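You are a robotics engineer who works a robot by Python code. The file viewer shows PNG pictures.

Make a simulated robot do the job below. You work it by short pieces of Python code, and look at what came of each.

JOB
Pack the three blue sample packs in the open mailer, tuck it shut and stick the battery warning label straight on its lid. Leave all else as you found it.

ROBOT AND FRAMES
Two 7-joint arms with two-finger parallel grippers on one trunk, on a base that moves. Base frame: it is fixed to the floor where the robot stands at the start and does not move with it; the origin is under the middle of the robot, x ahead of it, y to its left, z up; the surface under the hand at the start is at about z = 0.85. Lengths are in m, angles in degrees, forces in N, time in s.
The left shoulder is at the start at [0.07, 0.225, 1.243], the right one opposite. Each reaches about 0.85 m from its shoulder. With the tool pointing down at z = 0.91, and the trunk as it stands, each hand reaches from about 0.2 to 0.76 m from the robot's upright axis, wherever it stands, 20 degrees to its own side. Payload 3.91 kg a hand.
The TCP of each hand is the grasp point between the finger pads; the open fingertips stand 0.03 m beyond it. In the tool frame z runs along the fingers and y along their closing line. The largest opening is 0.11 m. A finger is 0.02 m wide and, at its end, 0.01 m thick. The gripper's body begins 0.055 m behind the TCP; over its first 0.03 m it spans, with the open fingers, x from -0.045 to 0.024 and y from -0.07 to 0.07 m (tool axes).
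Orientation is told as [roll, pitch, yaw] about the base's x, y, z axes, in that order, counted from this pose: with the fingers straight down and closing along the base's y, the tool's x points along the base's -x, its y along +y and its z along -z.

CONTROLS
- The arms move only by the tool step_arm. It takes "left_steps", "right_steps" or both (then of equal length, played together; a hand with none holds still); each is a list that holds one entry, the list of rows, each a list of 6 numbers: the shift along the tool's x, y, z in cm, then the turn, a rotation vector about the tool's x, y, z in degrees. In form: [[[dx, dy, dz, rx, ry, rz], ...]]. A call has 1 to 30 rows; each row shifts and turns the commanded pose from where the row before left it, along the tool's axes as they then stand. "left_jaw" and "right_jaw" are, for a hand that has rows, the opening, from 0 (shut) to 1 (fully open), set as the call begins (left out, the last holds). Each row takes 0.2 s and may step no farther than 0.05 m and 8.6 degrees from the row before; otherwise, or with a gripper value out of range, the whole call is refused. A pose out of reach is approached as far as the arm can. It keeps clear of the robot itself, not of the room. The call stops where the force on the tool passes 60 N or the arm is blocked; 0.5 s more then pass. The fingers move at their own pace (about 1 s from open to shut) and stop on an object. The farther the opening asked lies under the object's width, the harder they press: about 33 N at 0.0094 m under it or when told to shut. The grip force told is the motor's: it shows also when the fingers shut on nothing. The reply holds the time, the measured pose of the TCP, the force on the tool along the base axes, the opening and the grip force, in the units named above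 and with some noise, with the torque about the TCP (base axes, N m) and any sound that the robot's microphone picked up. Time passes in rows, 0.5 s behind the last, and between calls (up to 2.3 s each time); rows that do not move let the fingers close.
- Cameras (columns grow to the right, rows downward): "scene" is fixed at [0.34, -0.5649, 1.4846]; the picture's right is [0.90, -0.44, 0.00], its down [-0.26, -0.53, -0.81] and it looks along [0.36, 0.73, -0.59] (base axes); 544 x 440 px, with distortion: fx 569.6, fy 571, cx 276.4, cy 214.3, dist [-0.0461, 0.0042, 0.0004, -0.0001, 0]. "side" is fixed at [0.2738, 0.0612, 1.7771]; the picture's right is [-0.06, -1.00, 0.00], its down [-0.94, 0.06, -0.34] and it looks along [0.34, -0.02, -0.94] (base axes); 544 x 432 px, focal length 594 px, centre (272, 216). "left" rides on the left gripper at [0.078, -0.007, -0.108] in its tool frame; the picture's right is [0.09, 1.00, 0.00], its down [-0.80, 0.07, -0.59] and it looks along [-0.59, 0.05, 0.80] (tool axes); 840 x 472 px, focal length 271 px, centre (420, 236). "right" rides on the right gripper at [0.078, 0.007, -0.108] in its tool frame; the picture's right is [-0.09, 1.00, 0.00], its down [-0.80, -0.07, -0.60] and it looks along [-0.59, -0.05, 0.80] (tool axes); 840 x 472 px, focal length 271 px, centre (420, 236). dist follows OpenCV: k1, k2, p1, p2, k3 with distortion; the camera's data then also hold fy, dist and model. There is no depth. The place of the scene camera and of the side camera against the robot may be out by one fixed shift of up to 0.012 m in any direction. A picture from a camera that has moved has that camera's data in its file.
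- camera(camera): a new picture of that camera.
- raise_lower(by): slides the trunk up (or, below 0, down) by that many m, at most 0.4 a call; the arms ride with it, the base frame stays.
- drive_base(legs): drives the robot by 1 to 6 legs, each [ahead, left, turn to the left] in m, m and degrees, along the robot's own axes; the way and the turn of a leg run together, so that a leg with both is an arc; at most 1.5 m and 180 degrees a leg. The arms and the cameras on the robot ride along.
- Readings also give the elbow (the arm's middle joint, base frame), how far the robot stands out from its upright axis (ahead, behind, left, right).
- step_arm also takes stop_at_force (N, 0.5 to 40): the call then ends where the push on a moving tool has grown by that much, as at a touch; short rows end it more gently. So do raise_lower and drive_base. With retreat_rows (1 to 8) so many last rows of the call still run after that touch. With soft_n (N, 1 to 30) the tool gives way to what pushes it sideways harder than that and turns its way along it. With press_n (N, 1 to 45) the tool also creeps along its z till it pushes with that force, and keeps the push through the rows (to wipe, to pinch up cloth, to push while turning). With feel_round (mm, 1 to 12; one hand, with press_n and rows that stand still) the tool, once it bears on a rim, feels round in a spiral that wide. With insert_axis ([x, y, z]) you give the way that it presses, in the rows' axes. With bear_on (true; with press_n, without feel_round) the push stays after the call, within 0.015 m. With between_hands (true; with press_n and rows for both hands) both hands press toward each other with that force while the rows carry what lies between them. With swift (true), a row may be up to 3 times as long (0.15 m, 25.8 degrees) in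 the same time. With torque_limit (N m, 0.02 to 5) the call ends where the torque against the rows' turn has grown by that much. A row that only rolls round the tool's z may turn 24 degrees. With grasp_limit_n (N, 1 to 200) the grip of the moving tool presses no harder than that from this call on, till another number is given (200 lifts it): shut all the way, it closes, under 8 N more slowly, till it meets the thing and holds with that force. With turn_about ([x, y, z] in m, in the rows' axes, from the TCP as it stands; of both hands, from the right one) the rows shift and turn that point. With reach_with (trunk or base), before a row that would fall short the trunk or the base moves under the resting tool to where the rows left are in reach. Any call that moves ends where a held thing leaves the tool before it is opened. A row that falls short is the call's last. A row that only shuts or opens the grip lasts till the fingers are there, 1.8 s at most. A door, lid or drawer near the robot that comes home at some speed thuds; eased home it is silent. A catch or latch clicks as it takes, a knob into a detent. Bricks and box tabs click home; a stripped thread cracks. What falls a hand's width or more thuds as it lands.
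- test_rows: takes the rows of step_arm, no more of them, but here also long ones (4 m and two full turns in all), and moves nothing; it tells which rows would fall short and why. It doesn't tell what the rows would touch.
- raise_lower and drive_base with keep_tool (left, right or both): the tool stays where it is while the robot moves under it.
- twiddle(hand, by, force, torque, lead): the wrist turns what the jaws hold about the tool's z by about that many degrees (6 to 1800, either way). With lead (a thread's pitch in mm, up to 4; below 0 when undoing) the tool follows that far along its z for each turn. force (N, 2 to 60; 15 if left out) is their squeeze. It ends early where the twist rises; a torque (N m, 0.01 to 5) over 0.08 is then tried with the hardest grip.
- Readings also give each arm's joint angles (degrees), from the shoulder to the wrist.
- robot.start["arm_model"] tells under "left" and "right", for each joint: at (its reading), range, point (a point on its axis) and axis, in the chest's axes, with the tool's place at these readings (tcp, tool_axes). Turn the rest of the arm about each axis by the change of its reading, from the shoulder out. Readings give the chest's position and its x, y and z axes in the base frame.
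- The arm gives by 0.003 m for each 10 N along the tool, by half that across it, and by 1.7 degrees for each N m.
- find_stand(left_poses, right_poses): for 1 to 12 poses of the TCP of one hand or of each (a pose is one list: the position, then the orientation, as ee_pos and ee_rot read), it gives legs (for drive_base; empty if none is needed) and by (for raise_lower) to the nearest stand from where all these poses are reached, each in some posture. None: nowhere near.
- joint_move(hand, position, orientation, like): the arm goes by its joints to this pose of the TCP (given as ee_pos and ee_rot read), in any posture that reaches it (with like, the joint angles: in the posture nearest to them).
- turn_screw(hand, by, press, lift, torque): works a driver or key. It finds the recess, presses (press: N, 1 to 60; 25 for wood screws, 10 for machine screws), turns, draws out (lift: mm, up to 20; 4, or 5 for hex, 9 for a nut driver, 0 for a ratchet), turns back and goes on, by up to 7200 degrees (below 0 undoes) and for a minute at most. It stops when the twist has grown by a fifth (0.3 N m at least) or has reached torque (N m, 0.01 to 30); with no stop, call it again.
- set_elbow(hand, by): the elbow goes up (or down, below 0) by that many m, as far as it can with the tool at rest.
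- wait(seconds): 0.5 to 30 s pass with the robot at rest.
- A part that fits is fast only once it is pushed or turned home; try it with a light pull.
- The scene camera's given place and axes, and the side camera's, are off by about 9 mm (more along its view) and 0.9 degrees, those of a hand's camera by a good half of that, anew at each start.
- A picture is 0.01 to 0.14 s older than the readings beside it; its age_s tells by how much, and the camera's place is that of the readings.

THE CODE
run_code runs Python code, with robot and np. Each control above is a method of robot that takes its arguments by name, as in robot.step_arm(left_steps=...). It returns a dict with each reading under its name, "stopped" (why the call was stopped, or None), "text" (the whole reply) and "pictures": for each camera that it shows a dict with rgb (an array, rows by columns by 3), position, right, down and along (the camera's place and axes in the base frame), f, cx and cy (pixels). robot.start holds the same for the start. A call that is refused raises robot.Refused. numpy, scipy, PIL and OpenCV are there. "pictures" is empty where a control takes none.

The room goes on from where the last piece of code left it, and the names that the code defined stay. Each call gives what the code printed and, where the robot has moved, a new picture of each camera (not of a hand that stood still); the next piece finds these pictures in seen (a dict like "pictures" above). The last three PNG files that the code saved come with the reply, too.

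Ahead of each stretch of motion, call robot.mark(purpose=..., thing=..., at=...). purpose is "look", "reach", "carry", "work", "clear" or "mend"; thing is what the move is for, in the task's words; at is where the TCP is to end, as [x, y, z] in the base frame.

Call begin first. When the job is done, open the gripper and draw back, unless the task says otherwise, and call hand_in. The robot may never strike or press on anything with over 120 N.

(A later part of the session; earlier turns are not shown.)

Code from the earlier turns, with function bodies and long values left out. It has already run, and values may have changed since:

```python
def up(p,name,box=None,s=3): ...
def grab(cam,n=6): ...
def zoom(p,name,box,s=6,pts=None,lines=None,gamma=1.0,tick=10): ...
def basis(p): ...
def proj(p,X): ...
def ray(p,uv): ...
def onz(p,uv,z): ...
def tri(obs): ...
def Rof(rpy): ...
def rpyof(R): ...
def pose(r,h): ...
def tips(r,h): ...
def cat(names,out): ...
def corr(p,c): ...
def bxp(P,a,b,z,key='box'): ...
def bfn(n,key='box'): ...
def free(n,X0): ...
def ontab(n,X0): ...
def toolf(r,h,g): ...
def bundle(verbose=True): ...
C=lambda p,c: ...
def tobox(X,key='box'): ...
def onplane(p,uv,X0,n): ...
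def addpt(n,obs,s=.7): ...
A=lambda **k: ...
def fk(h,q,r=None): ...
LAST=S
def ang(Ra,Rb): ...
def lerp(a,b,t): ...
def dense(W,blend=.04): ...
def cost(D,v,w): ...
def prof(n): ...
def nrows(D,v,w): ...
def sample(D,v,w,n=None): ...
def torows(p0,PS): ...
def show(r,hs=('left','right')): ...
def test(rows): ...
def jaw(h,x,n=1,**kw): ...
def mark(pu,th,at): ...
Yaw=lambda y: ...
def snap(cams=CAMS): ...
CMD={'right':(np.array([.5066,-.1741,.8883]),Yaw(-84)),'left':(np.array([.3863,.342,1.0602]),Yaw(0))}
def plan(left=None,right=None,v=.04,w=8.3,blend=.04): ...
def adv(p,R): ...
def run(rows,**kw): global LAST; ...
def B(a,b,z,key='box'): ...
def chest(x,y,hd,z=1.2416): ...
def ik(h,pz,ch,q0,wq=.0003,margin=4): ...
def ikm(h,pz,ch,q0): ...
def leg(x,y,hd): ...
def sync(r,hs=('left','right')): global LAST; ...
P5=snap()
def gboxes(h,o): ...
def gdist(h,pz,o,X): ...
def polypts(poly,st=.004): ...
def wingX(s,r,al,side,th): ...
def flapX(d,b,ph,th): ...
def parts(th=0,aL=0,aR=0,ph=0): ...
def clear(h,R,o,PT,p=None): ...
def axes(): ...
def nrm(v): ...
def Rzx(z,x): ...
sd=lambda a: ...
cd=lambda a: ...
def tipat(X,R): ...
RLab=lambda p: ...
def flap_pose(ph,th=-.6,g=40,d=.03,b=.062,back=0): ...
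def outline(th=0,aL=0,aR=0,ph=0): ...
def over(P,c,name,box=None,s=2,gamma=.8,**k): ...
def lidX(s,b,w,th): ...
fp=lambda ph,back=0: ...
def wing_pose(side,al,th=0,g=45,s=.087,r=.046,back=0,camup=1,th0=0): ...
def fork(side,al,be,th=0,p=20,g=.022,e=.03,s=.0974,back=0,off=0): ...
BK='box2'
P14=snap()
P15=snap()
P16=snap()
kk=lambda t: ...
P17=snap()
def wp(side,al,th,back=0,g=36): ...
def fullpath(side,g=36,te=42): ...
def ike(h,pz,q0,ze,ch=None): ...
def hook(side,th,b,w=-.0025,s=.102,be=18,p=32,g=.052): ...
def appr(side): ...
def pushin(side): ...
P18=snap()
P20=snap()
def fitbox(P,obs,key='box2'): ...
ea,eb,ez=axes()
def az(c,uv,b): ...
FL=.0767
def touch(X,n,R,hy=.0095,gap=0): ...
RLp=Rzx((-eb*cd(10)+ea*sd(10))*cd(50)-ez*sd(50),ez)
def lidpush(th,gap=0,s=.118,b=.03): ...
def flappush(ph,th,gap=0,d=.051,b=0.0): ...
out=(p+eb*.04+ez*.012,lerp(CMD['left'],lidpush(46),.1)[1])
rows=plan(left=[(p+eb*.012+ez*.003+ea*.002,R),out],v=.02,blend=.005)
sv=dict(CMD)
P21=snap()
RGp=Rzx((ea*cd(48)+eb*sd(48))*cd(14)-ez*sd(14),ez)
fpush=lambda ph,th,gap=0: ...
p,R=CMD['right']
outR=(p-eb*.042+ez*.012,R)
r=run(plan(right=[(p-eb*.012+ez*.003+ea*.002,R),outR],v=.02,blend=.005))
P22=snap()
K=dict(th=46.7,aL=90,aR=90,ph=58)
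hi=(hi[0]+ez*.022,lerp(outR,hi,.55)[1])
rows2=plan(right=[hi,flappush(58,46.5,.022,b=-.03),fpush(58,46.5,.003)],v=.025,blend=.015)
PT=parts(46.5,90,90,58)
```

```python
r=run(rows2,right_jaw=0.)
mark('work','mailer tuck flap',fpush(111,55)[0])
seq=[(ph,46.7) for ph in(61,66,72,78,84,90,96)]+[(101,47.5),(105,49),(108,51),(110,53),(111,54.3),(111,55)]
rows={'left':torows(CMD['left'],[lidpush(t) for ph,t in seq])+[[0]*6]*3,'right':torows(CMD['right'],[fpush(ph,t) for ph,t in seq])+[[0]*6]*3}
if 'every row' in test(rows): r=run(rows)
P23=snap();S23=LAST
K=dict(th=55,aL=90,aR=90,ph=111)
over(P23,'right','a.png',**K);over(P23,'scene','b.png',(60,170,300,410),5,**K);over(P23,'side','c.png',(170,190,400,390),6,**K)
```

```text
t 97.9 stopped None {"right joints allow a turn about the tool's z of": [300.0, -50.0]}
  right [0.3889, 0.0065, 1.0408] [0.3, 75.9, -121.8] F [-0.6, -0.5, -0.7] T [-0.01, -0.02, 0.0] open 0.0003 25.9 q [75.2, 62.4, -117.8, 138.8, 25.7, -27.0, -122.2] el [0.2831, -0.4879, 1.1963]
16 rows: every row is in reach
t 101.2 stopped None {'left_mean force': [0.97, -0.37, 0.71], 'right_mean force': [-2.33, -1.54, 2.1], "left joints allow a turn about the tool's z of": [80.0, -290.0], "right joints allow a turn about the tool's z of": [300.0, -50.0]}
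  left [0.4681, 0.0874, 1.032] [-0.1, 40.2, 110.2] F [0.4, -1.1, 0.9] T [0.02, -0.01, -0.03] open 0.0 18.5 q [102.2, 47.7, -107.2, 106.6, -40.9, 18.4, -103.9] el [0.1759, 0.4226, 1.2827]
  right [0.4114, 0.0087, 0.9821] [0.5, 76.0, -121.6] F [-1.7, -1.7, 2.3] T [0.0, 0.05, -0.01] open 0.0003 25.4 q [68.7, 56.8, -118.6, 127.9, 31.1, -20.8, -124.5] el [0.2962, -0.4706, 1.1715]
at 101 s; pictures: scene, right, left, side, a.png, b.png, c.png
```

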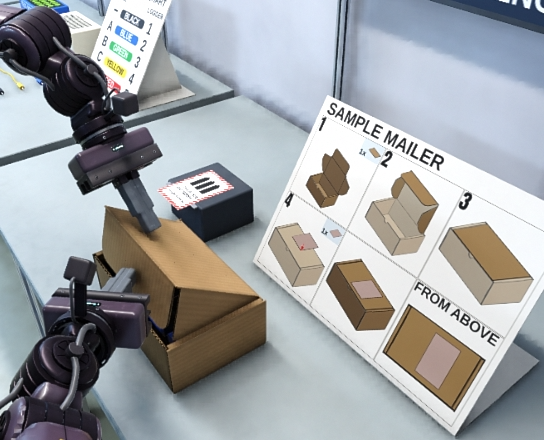

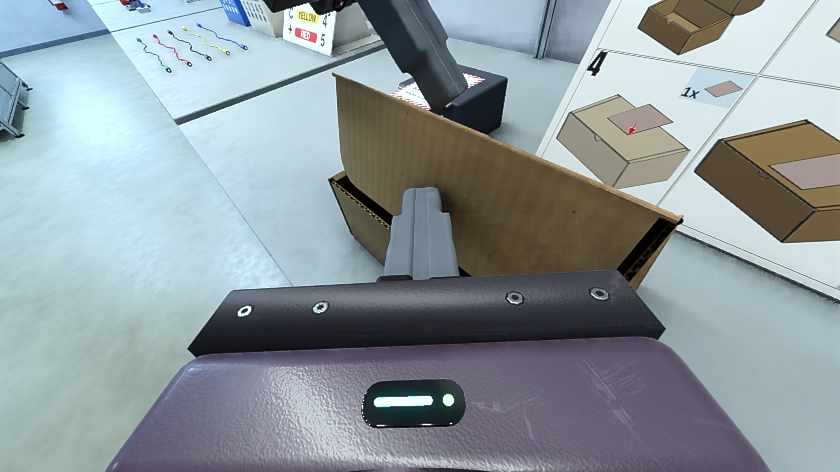

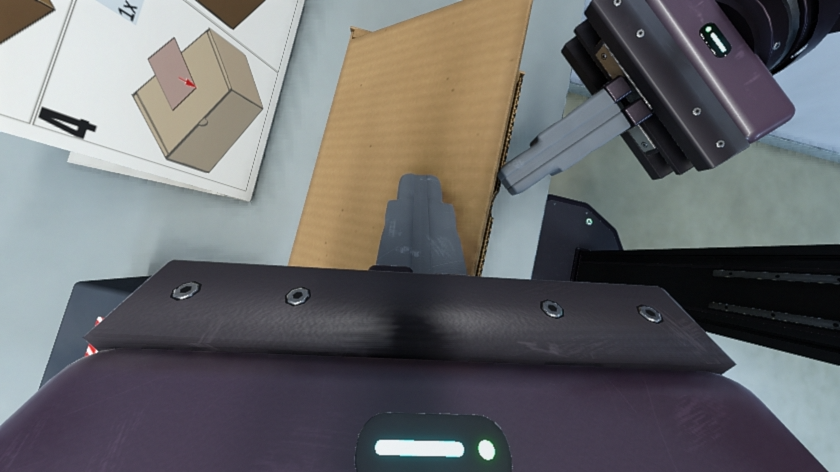

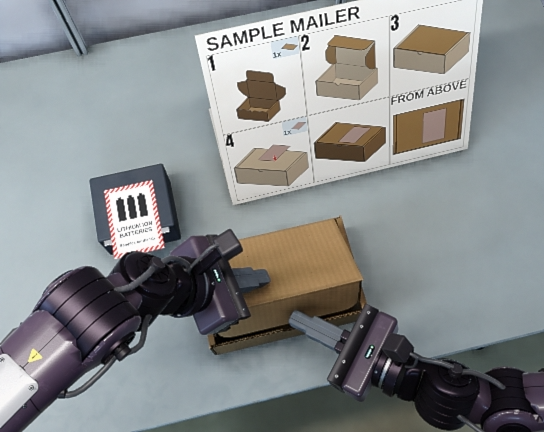

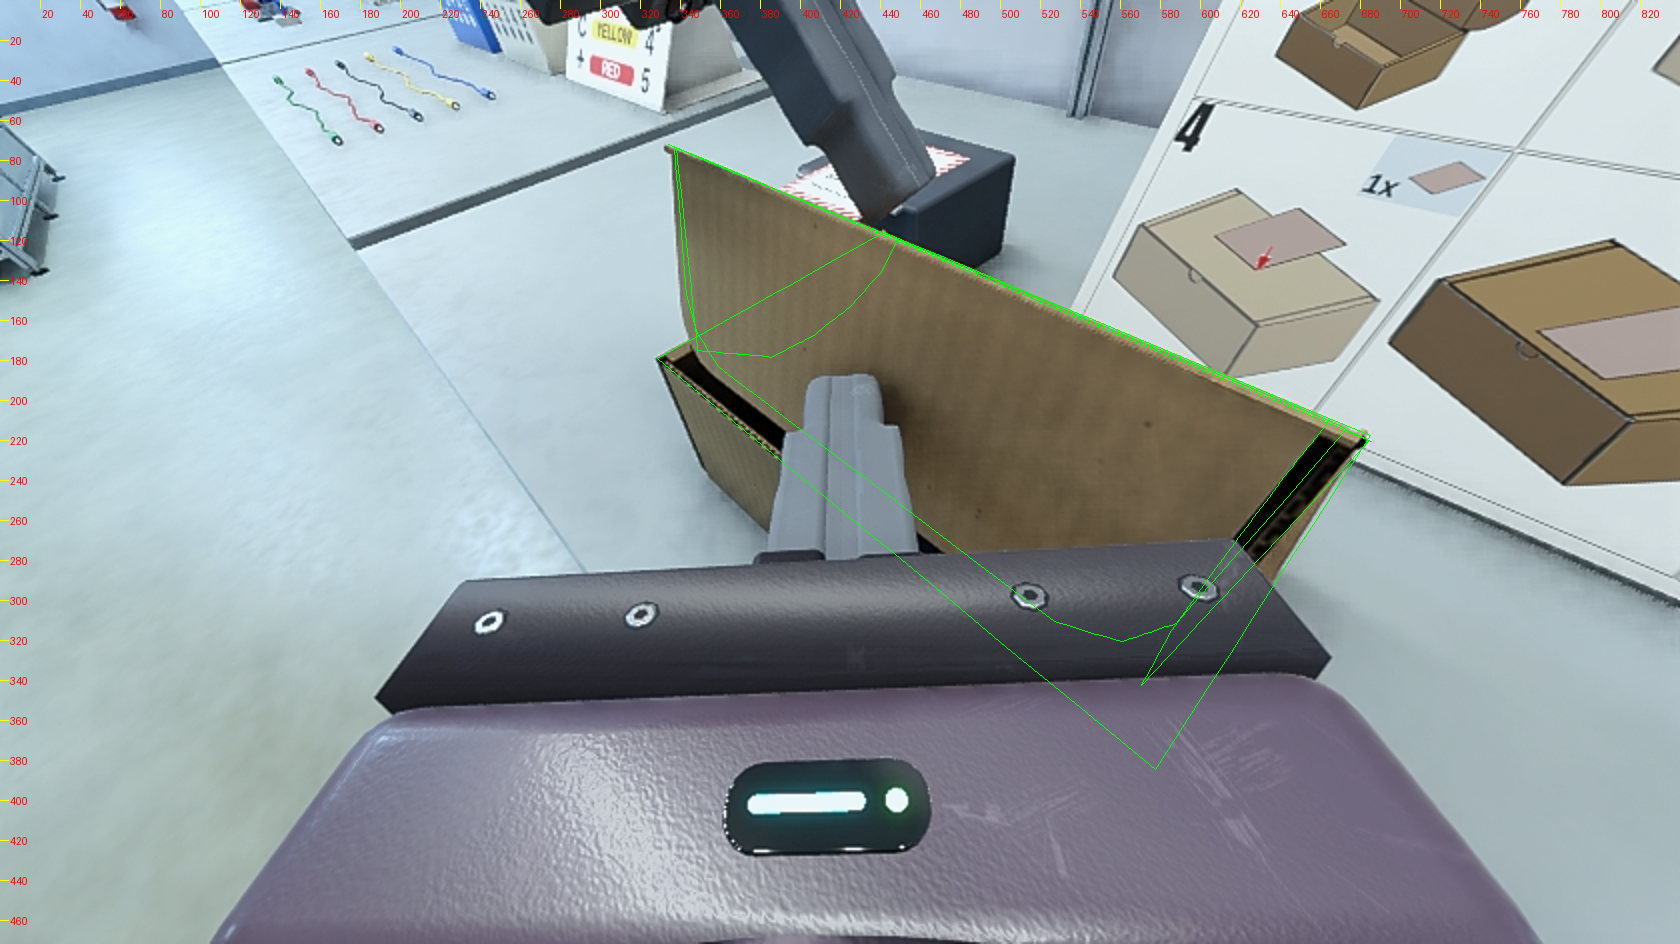

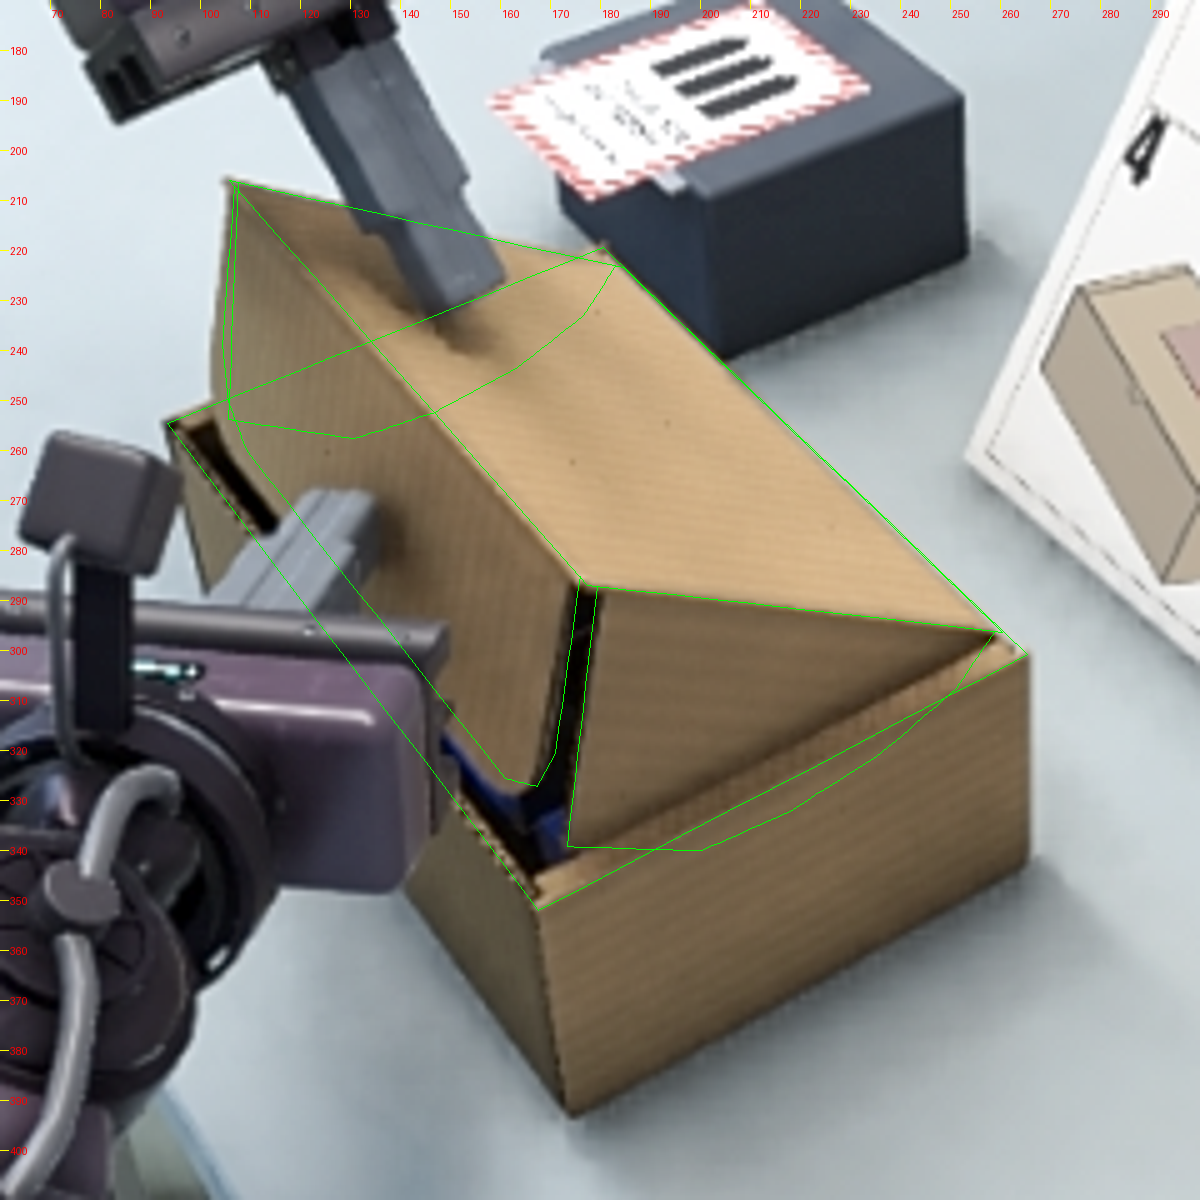

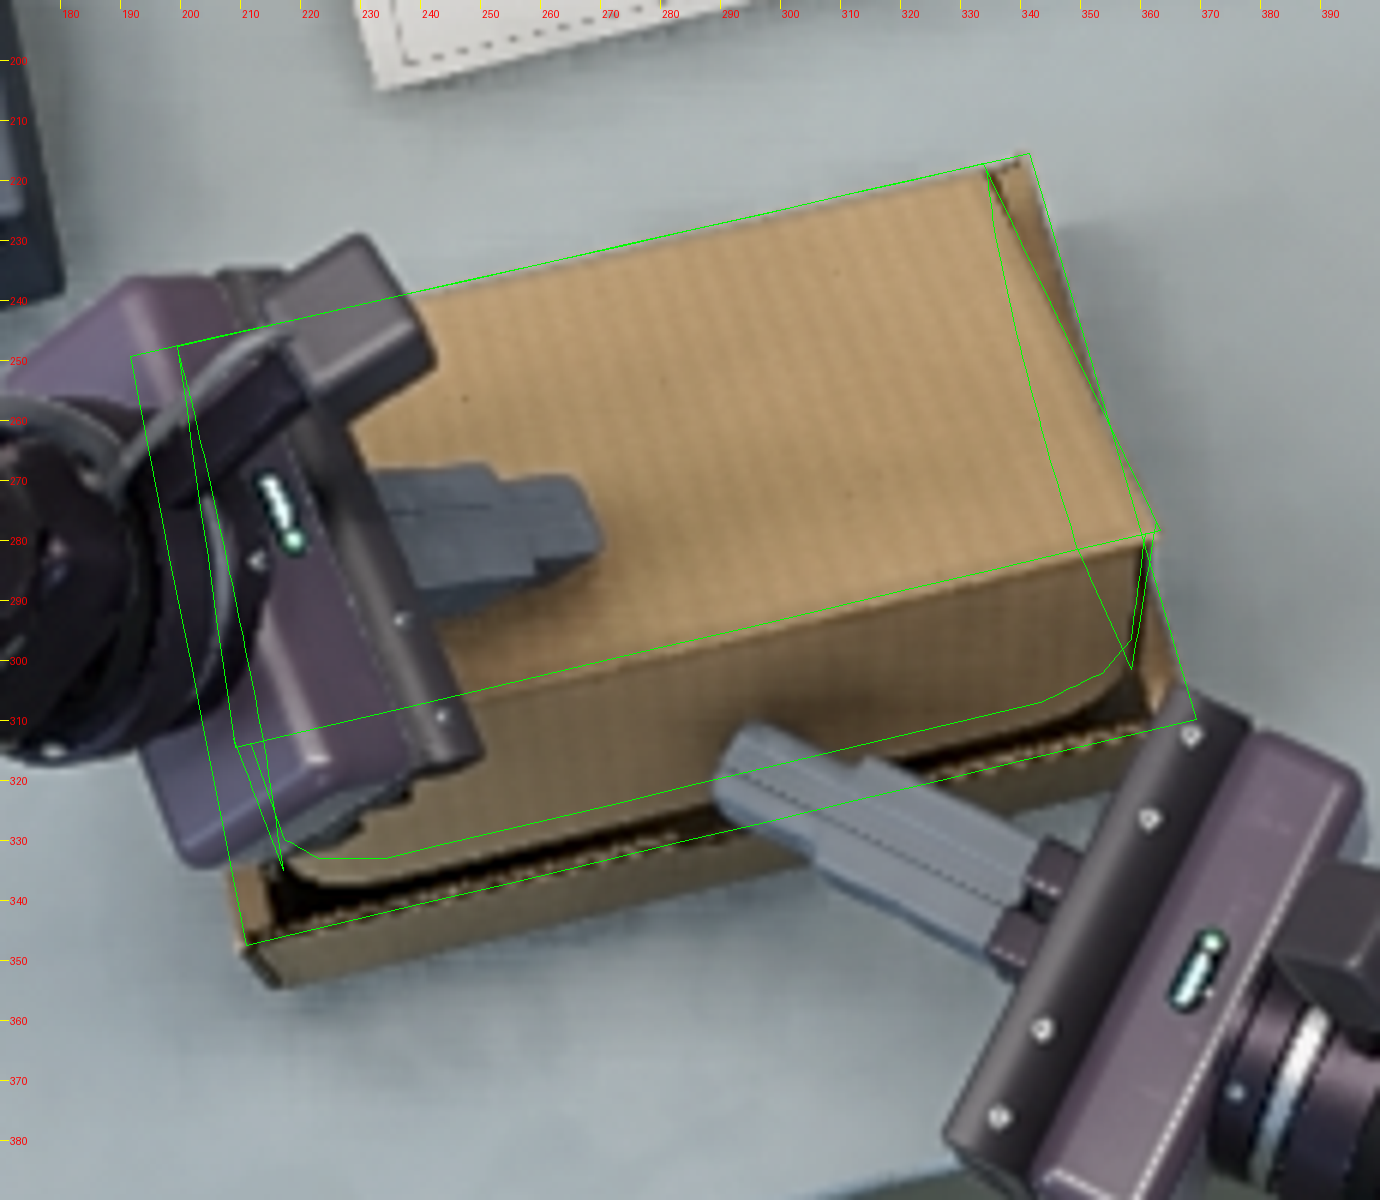

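```python
mark('work','mailer tuck flap',fpush(112,63)[0])
seq=[(112.5,55.5),(113.5,57),(113.5,58.5),(113.5,60),(113,61.5),(112,62.5),(111.5,63)]
rows={'left':torows(CMD['left'],[lidpush(t) for ph,t in seq])+[[0]*6]*2,'right':torows(CMD['right'],[fpush(ph,t) for ph,t in seq])+[[0]*6]*2}
clear('right',rows['right'],0,{'rim':parts()['rim']})
r=run(rows)
P24=snap();S24=LAST
K=dict(th=63,aL=90,aR=90,ph=108)
zoom(P24['scene'],'b.png',(60,170,300,410),5,gamma=.8);zoom(P24['side'],'c.png',(170,190,400,390),6,gamma=.8)
```

```text
right {'rim': (-0.001, 'f-', 6)}
t 103.3 stopped None {'left_mean force': [0.31, 0.03, 0.18], 'right_mean force': [-2.07, 0.59, 2.24], "left joints allow a turn about the tool's z of": [80.0, -290.0], "right joints allow a turn about the tool's z of": [310.0, -50.0]}
  left [0.46, 0.0857, 1.0165] [-0.1, 40.2, 110.2] F [0.3, 0.0, -0.6] T [0.0, 0.0, -0.01] open 0.0 18.5 q [100.8, 48.3, -107.7, 108.0, -39.9, 16.5, -104.4] el [0.1738, 0.4237, 1.2758]
  right [0.405, 0.0057, 0.9489] [0.7, 76.0, -121.3] F [-1.6, 0.4, 1.5] T [0.06, -0.08, 0.06] open 0.0003 25.9 q [65.4, 54.4, -121.4, 123.9, 36.2, -18.0, -127.1] el [0.2992, -0.463, 1.154]
at 103 s; pictures: scene, right, left, side, b.png, c.png
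```

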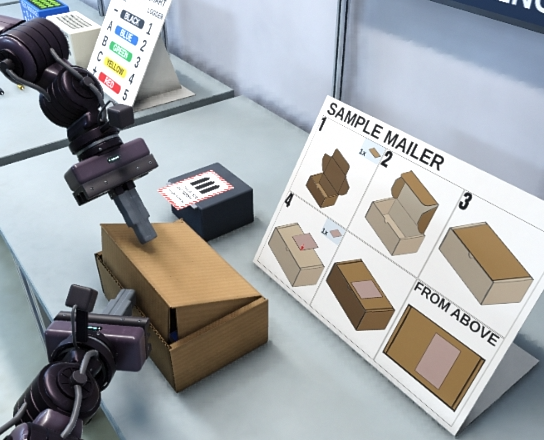

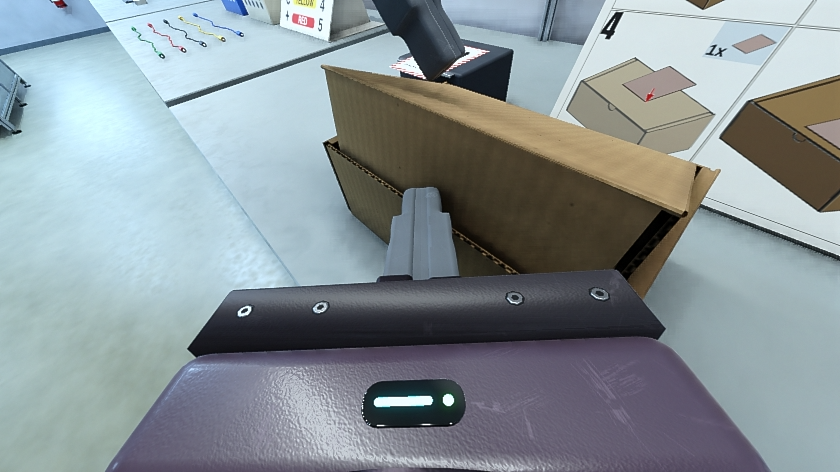

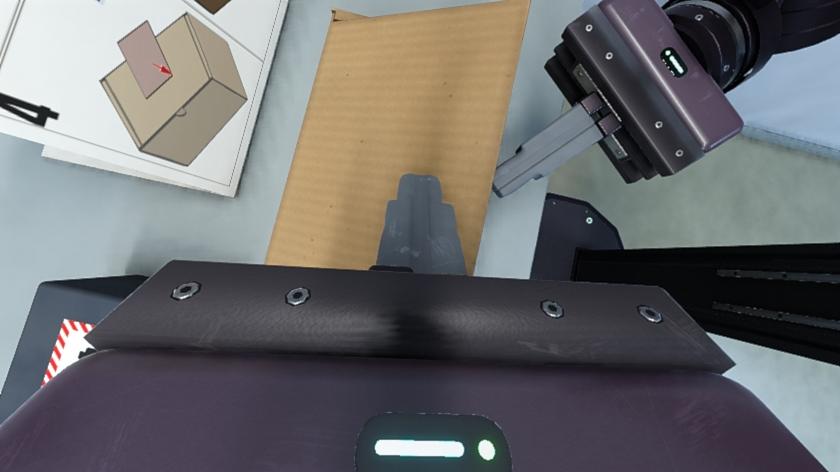

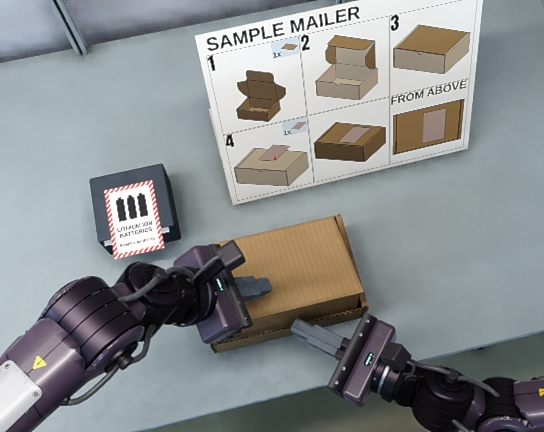

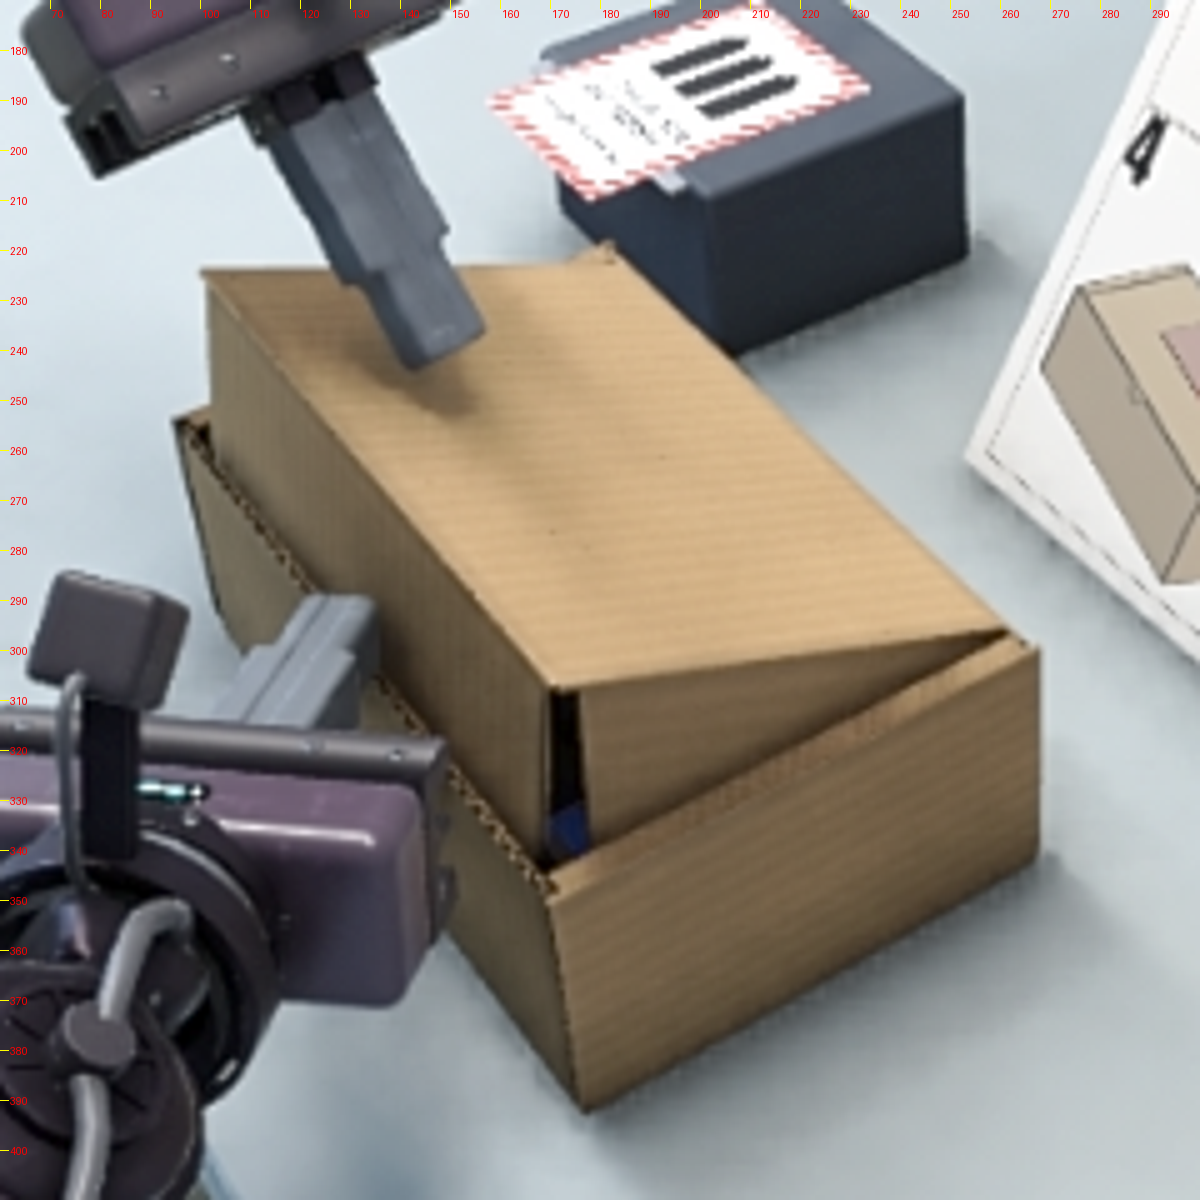

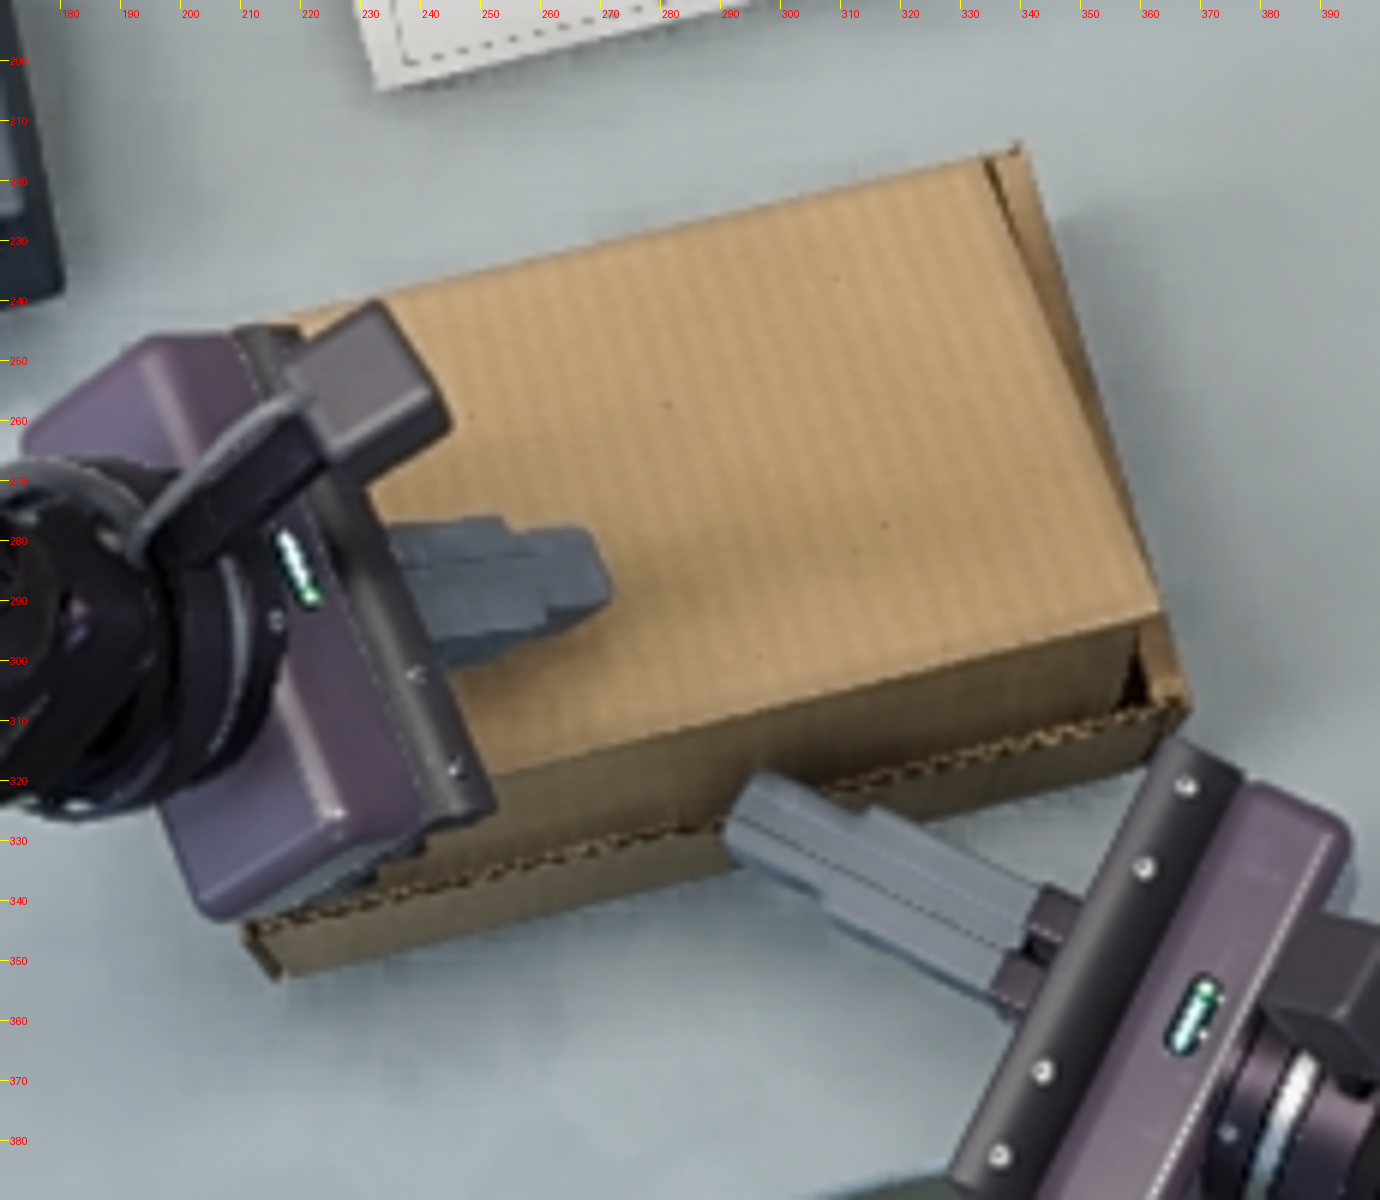

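```python
fitbox(P24,[('side','BRt',(340.3,213.5)),('side','FRt',(369,307.3)),('side','FLt',(210,344.8)),('side','FLb',(216,353.3)),('scene','FLt',(94.5,254)),('scene','FRt',(170.5,350.7)),('scene','FRb',(177,392.5)),('scene','BRt',(268,299.5)),('right','FLt',(322.5,143.5)),('right','BRt',(720,171))])
ea,eb,ez=axes()
RRp=Rzx((eb*cd(5)+ea*sd(5))*cd(55)-ez*sd(55),ez)
wait=tipat(B(-.09,-.17,.985,BK),RRp)
p,R=CMD['right']
WR=[(p-ea*.018-eb*.008+ez*.008,R),(p-ea*.012-eb*.08+ez*.04,lerp(CMD['right'],wait,.45)[1]),wait]
WL=[lidpush(t) for t in(66,70,74,78)]
mark('work','mailer lid',lidpush(90)[0])
rows=plan(left=WL,right=WR,v=.025,blend=.015)
clear('right',rows['right'][1:],0,parts(64,90,90,107),adv(CMD['right'],rows['right'][:1]))
if 'every row' in test(rows):
    r=run(rows)
    r=run({'left':torows(CMD['left'],[lidpush(t) for t in(80,82,84,86,87.5,88.5,89.3,90,90.6,91.2,91.8,92.4)])},stop_at_force=8)
    print(r['text']);print(lidpush(90)[0])
P25=snap();S25=LAST
zoom(P25['scene'],'b.png',(60,170,300,410),5,gamma=.8);zoom(P25['side'],'c.png',(170,190,400,390),6,gamma=.8)
```

```text
box [0.5665 0.0635 0.1842] 10.552852590016656 moved [0.0002 0.0001] [ 0.  -0.5 -0.6 -0.3  0.6  0.7  0.2 -0.7  0.9  0.1  0.4 -0.1  0.6  0.1 -0.1 -0.1  1.2  0.8 -1.7  2.3]
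right {'lid': (0.0147, 'f+', 5), 'wL': (0.1263, 'f-', 0), 'wR': (0.0102, 'f+', 5), 'flap': (0.0074, 'f+', 4), 'rim': (0.015, 'f+', 0)}
11 rows: every row is in reach
t 105.8 stopped None {"left joints allow a turn about the tool's z of": [80.0, -290.0], "right joints allow a turn about the tool's z of": [300.0, -60.0]}
  left [0.4536, 0.0853, 0.9894] [0.0, 40.2, 110.4] F [0.8, -0.2, 1.8] T [-0.03, 0.0, -0.01] open 0.0 18.3 q [99.0, 48.4, -110.7, 108.8, -36.4, 14.2, -105.7] el [0.1768, 0.4264, 1.2694]
  right [0.5111, -0.1357, 1.01] [-0.3, 35.2, -85.1] F [0.3, 0.6, 0.0] T [0.0, -0.01, 0.02] open 0.0003 26.0 q [109.1, 59.3, -116.7, 103.1, -48.5, 28.8, -122.6] el [0.295, -0.4794, 1.293]
t 108.4 stopped None {"left joints allow a turn about the tool's z of": [80.0, -290.0]}
  left [0.4398, 0.0801, 0.9621] [-0.5, 40.1, 110.0] F [2.1, 1.1, 6.7] T [-0.02, -0.11, 0.03] open 0.0 18.2 q [95.7, 48.8, -112.0, 110.2, -33.8, 10.5, -107.5] el [0.1785, 0.427, 1.256]
t: 108.4
left_ee_pos: [0.4398, 0.0801, 0.9621]
left_ee_rot: [-0.5, 40.1, 110.0]
left_contact_force: [2.1, 1.1, 6.7]
left_ft_torque: [-0.02, -0.11, 0.03]
left_opening: 0.0
left_finger_force: 18.2
left_joint angles: [95.7, 48.8, -112.0, 110.2, -33.8, 10.5, -107.5]
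left_elbow: [0.1785, 0.427, 1.256]
right_ee_pos: [0.5108, -0.136, 1.0095]
right_ee_rot: [-0.2, 35.2, -85.1]
right_contact_force: [-0.8, 0.8, -1.2]
right_ft_torque: [0.0, 0.06, -0.02]
right_opening: 0.0003
right_finger_force: 25.7
right_joint angles: [109.1, 59.3, -116.7, 103.2, -48.5, 28.6, -122.5]
right_elbow: [0.295, -0.4794, 1.293]
left joints allow a turn about the tool's z of: [80.0, -290.0]
trunk travel left (down, up): [-0.738, 0.202]
robot x, y, heading: [-0.0185, -0.0507, 10.8]
stands out: [0.559, 0.265, 0.513, 0.55]
chest position: [-0.015, -0.0544, 1.2414]
chest axes: [[0.9826, 0.1859, -0.004], [-0.1859, 0.9826, 0.0002], [0.004, 0.0006, 1.0]]
[0.4413 0.0823 0.9649]
at 108 s; pictures: scene, right, left, side, b.png, c.png
```

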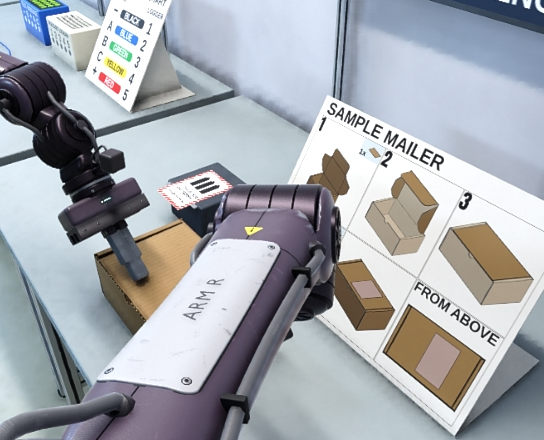

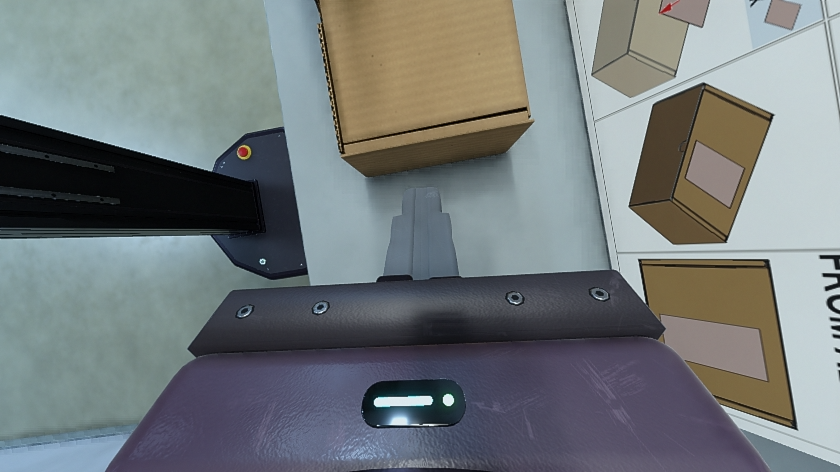

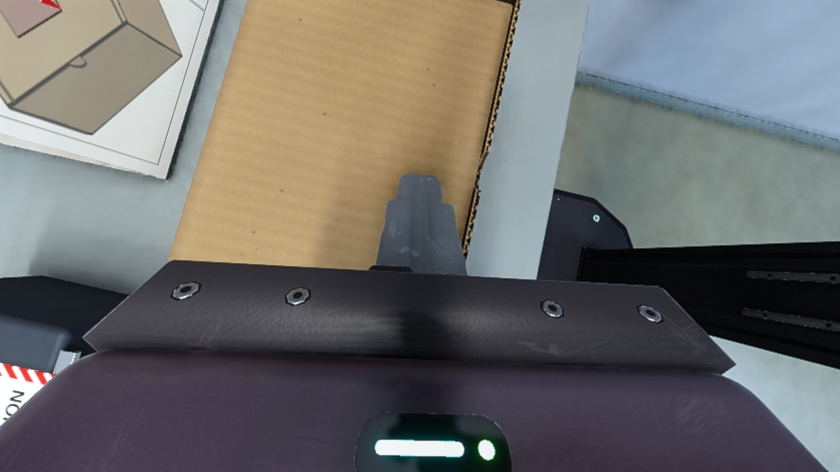

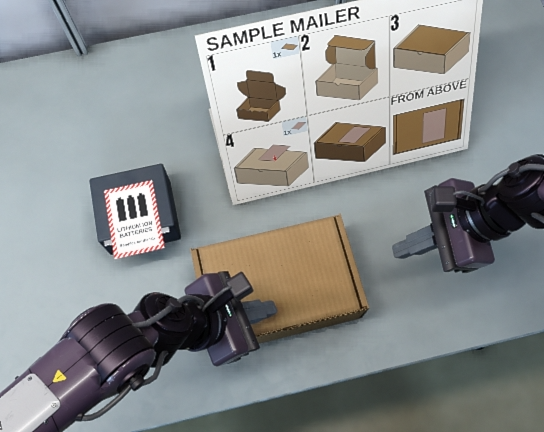

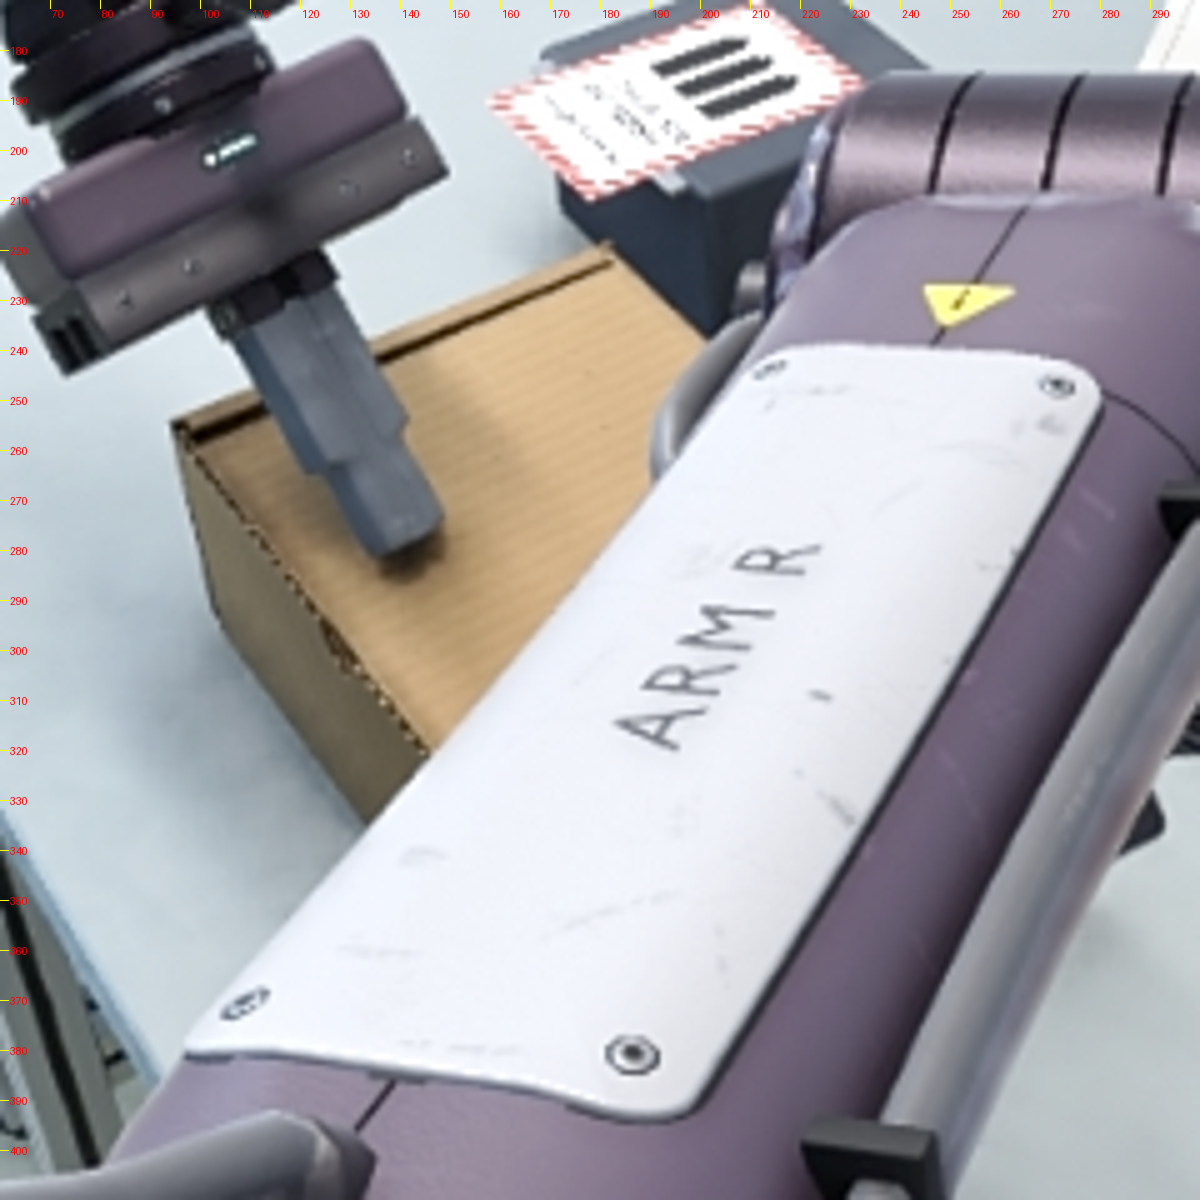

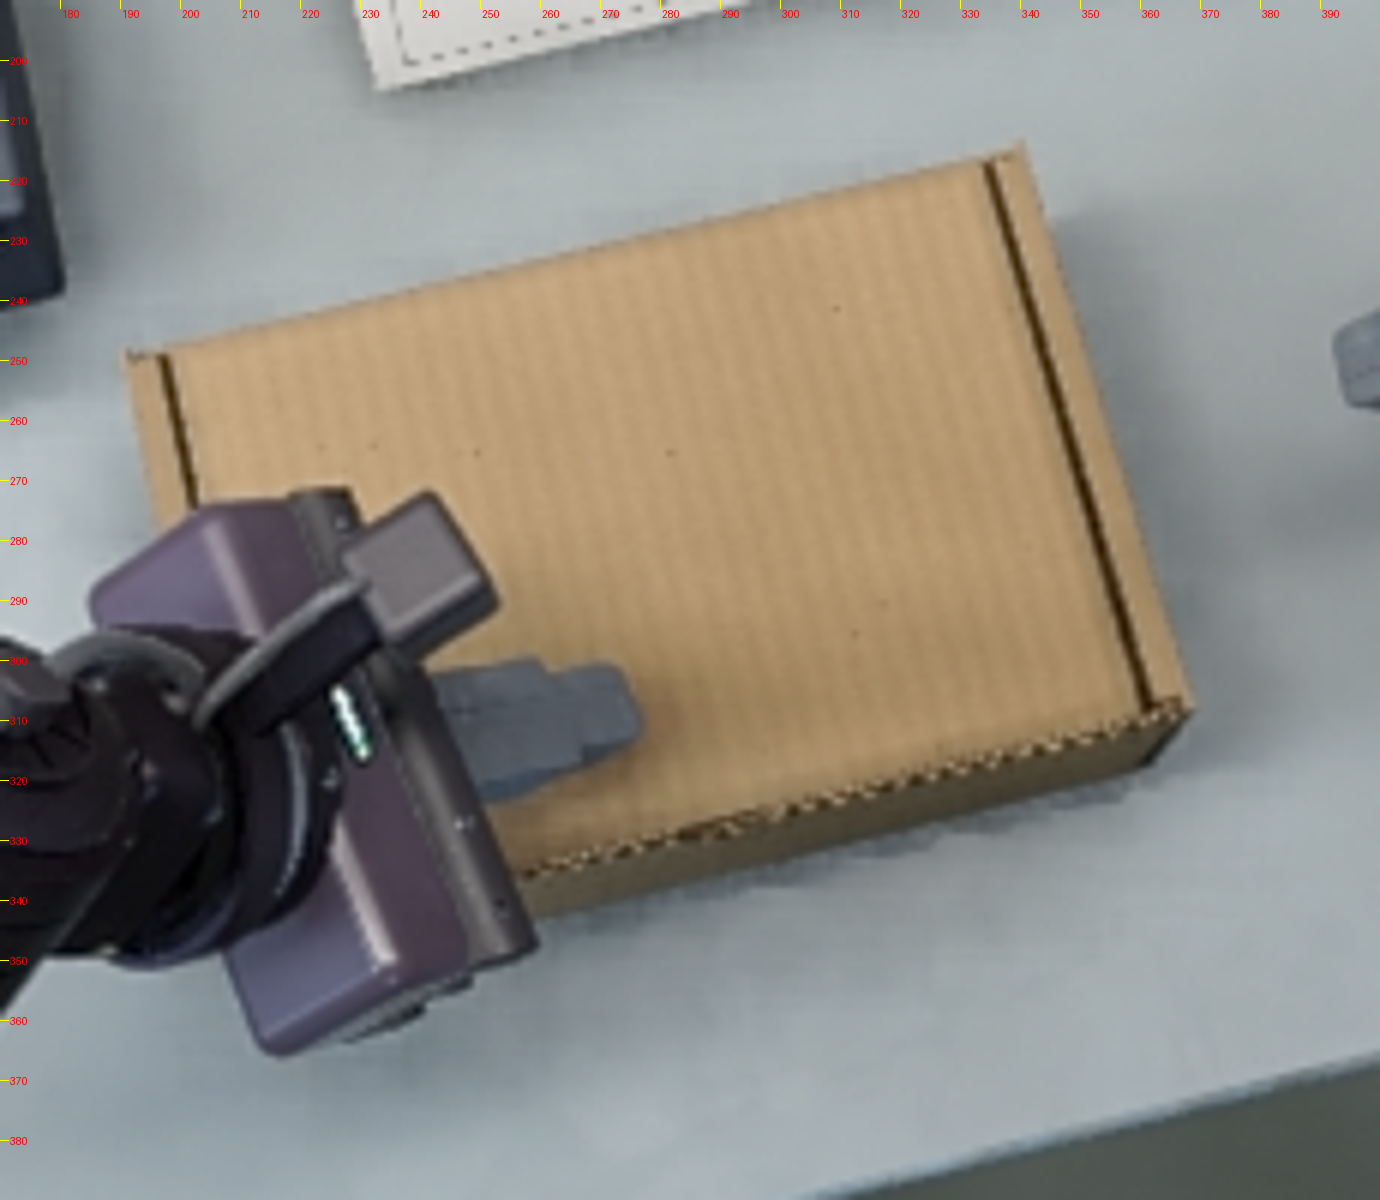

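```python
zoom(P16['left'],'t1.png',(195,135,335,270),6);zoom(P17['left'],'t2.png',(165,105,305,240),6);cat(['t1.png','t2.png'],'a.png')
LO={'FL':[('left',P16,(216.3,257.3)),('left',P17,(184.5,203.7)),('left',P15,(283,260.5)),('left',P5,(219.3,168.2)),('side',P20,(114,259)),('scene',P20,(157,189.5)),('right',P18,(514,21))],
'FR':[('left',P16,(315.3,231.7)),('left',P17,(292.3,185.3)),('left',P5,(157,195)),('side',P20,(164.8,247.5)),('scene',P20,(178,210)),('right',P18,(507,62)),('left',P14,(421,227.5))],
'BL':[('left',P16,(214.5,162.5)),('left',P17,(196,127.5)),('left',P5,(296,258.7)),('side',P20,(103.5,190.2)),('scene',P20,(211.3,169.7)),('right',P18,(613.5,11)),('left',P14,(258,258.5))],
'BR':[('left',P16,(295,148.5)),('side',P20,(152.2,179.7)),('scene',P20,(234,187.5)),('right',P18,(615,55.5)),('left',P14,(308,193.7))]}
LB={}
for k,o in LO.items():
    LB[k],e=tri([(C(P[c],c),uv) for c,P,uv in o]);print(k,LB[k],np.abs(e).max())
lf=(LB['FL']+LB['FR'])/2;lb=(LB['BL']+LB['BR'])/2;lu=nrm((lb-lf)*[1,1,0]);lv=np.cross(ez,lu)
w_=LB['FL']+LB['BL']-LB['FR']-LB['BR']
print(lf,np.linalg.norm(lb-lf),np.linalg.norm(w_)/2,np.degrees(np.arctan2(lu[1],lu[0])),np.degrees(np.arctan2(w_[1],w_[0]))-90)
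X,e=tri([(C(P16['left'],'left'),(201,237.5)),(C(P17['left'],'left'),(171.5,189)),(C(P5['left'],'left'),(249,186.5))]);print('plate',X,(X-lf)@lu,e)
RLab=lambda p,u=None:Rzx((lu if u is None else u)*cd(p)-ez*sd(p),lv if u is None else np.cross(ez,u))
pick=tipat(lf+lu*.016,RLab(2));prepick=tipat(lf-lu*.025+ez*.001,RLab(2))
p,R=CMD['left']
WA=[(p+ez*.04+eb*.01,R),tipat(B(-.09,.15,1.0,BK),lerp(CMD['left'],prepick,.6)[1]),tipat(lf-lu*.05+ez*.012,RLab(6)),prepick]
WB_=[pick,tipat(lf+ez*.06-lu*.01,RLab(10)),tipat(B(-.116,0,1.0,BK),RLab(10,ea)),tipat(B(-.116,0,.953,BK),RLab(10,ea)),tipat(B(-.16,0,.96,BK),RLab(10,ea))]
rows=plan(left=WA,blend=.02);test(rows);clear('left',rows['left'][2:],.03,parts(90,90,90,90),adv(CMD['left'],rows['left'][:2]))
test(plan(left=WA+WB_,blend=.01))
q=np.array(LAST['left_joint angles'])
for pz in WA+WB_:
    q,e,m=ikm('left',pz,LAST,q);J=fk('left',q)[2];print(q.round(0),round(e,4),round(m),tobox(J[3]).round(2),tobox(J[4]).round(3))
```

```text
FL [0.5369 0.2945 0.925 ] 1.1
FR [0.5505 0.2187 0.925 ] 1.4
BL [0.6492 0.3153 0.9259] 1.8
BR [0.6627 0.2395 0.9265] 1.1
[0.5437 0.2566 0.925 ] 0.1141530700565067 0.07706124763325851 10.50316020840998 10.113471954051107
plate [0.5593 0.3104 0.9233] 0.025148382611117227 [array([0.5, 1. ]), array([-0.5, -0.7]), array([0.2, 0.4])]
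21 rows: every row is in reach
left {'lid': (0.037, 'f-', 0), 'wL': (0.0385, 'f-', 4), 'wR': (0.1474, 'f+', 0), 'flap': (0.041, 'f+', 0), 'rim': (0.0316, 'cube', 18)}
32 rows: every row is in reach
[ 100.   52. -110.  112.  -38.   14. -105.] 0.0 32 [-0.33  0.44  0.42] [-0.17   0.21   0.353]
[  71.   78. -119.  121.   35.    3.  -68.] 0.0 23 [-0.46  0.5   0.36] [-0.321  0.332  0.175]
[  44.   54. -103.  109.   69.  -36.  -45.] 0.0 15 [-0.4   0.44  0.25] [-0.32   0.224  0.084]
[  43.   49. -101.  100.   69.  -32.  -42.] 0.0 15 [-0.39  0.43  0.23] [-0.297  0.223  0.058]
[ 46.  47. -98.  94.  62. -32. -36.] 0.0 22 [-0.37  0.42  0.23] [-0.256  0.226  0.059]
[ 51.  58. -95. 114.  50. -44. -37.] 0.0 30 [-0.4   0.46  0.28] [-0.272  0.236  0.149]
[  -1.    8.  -64.  119.   69.  -21. -109.] 0.0 15 [-0.52  0.24  0.09] [-0.406 -0.01   0.173]
[  -2.   11.  -64.  112.   66.  -18. -100.] 0.0 18 [-0.53  0.25  0.09] [-0.407 -0.005  0.13 ]
[  -9.   11.  -66.  118.   69.  -12. -105.] 0.0 15 [-0.57  0.25  0.09] [-0.451 -0.005  0.144]
at 108 s; pictures: scene, side, a.png
```

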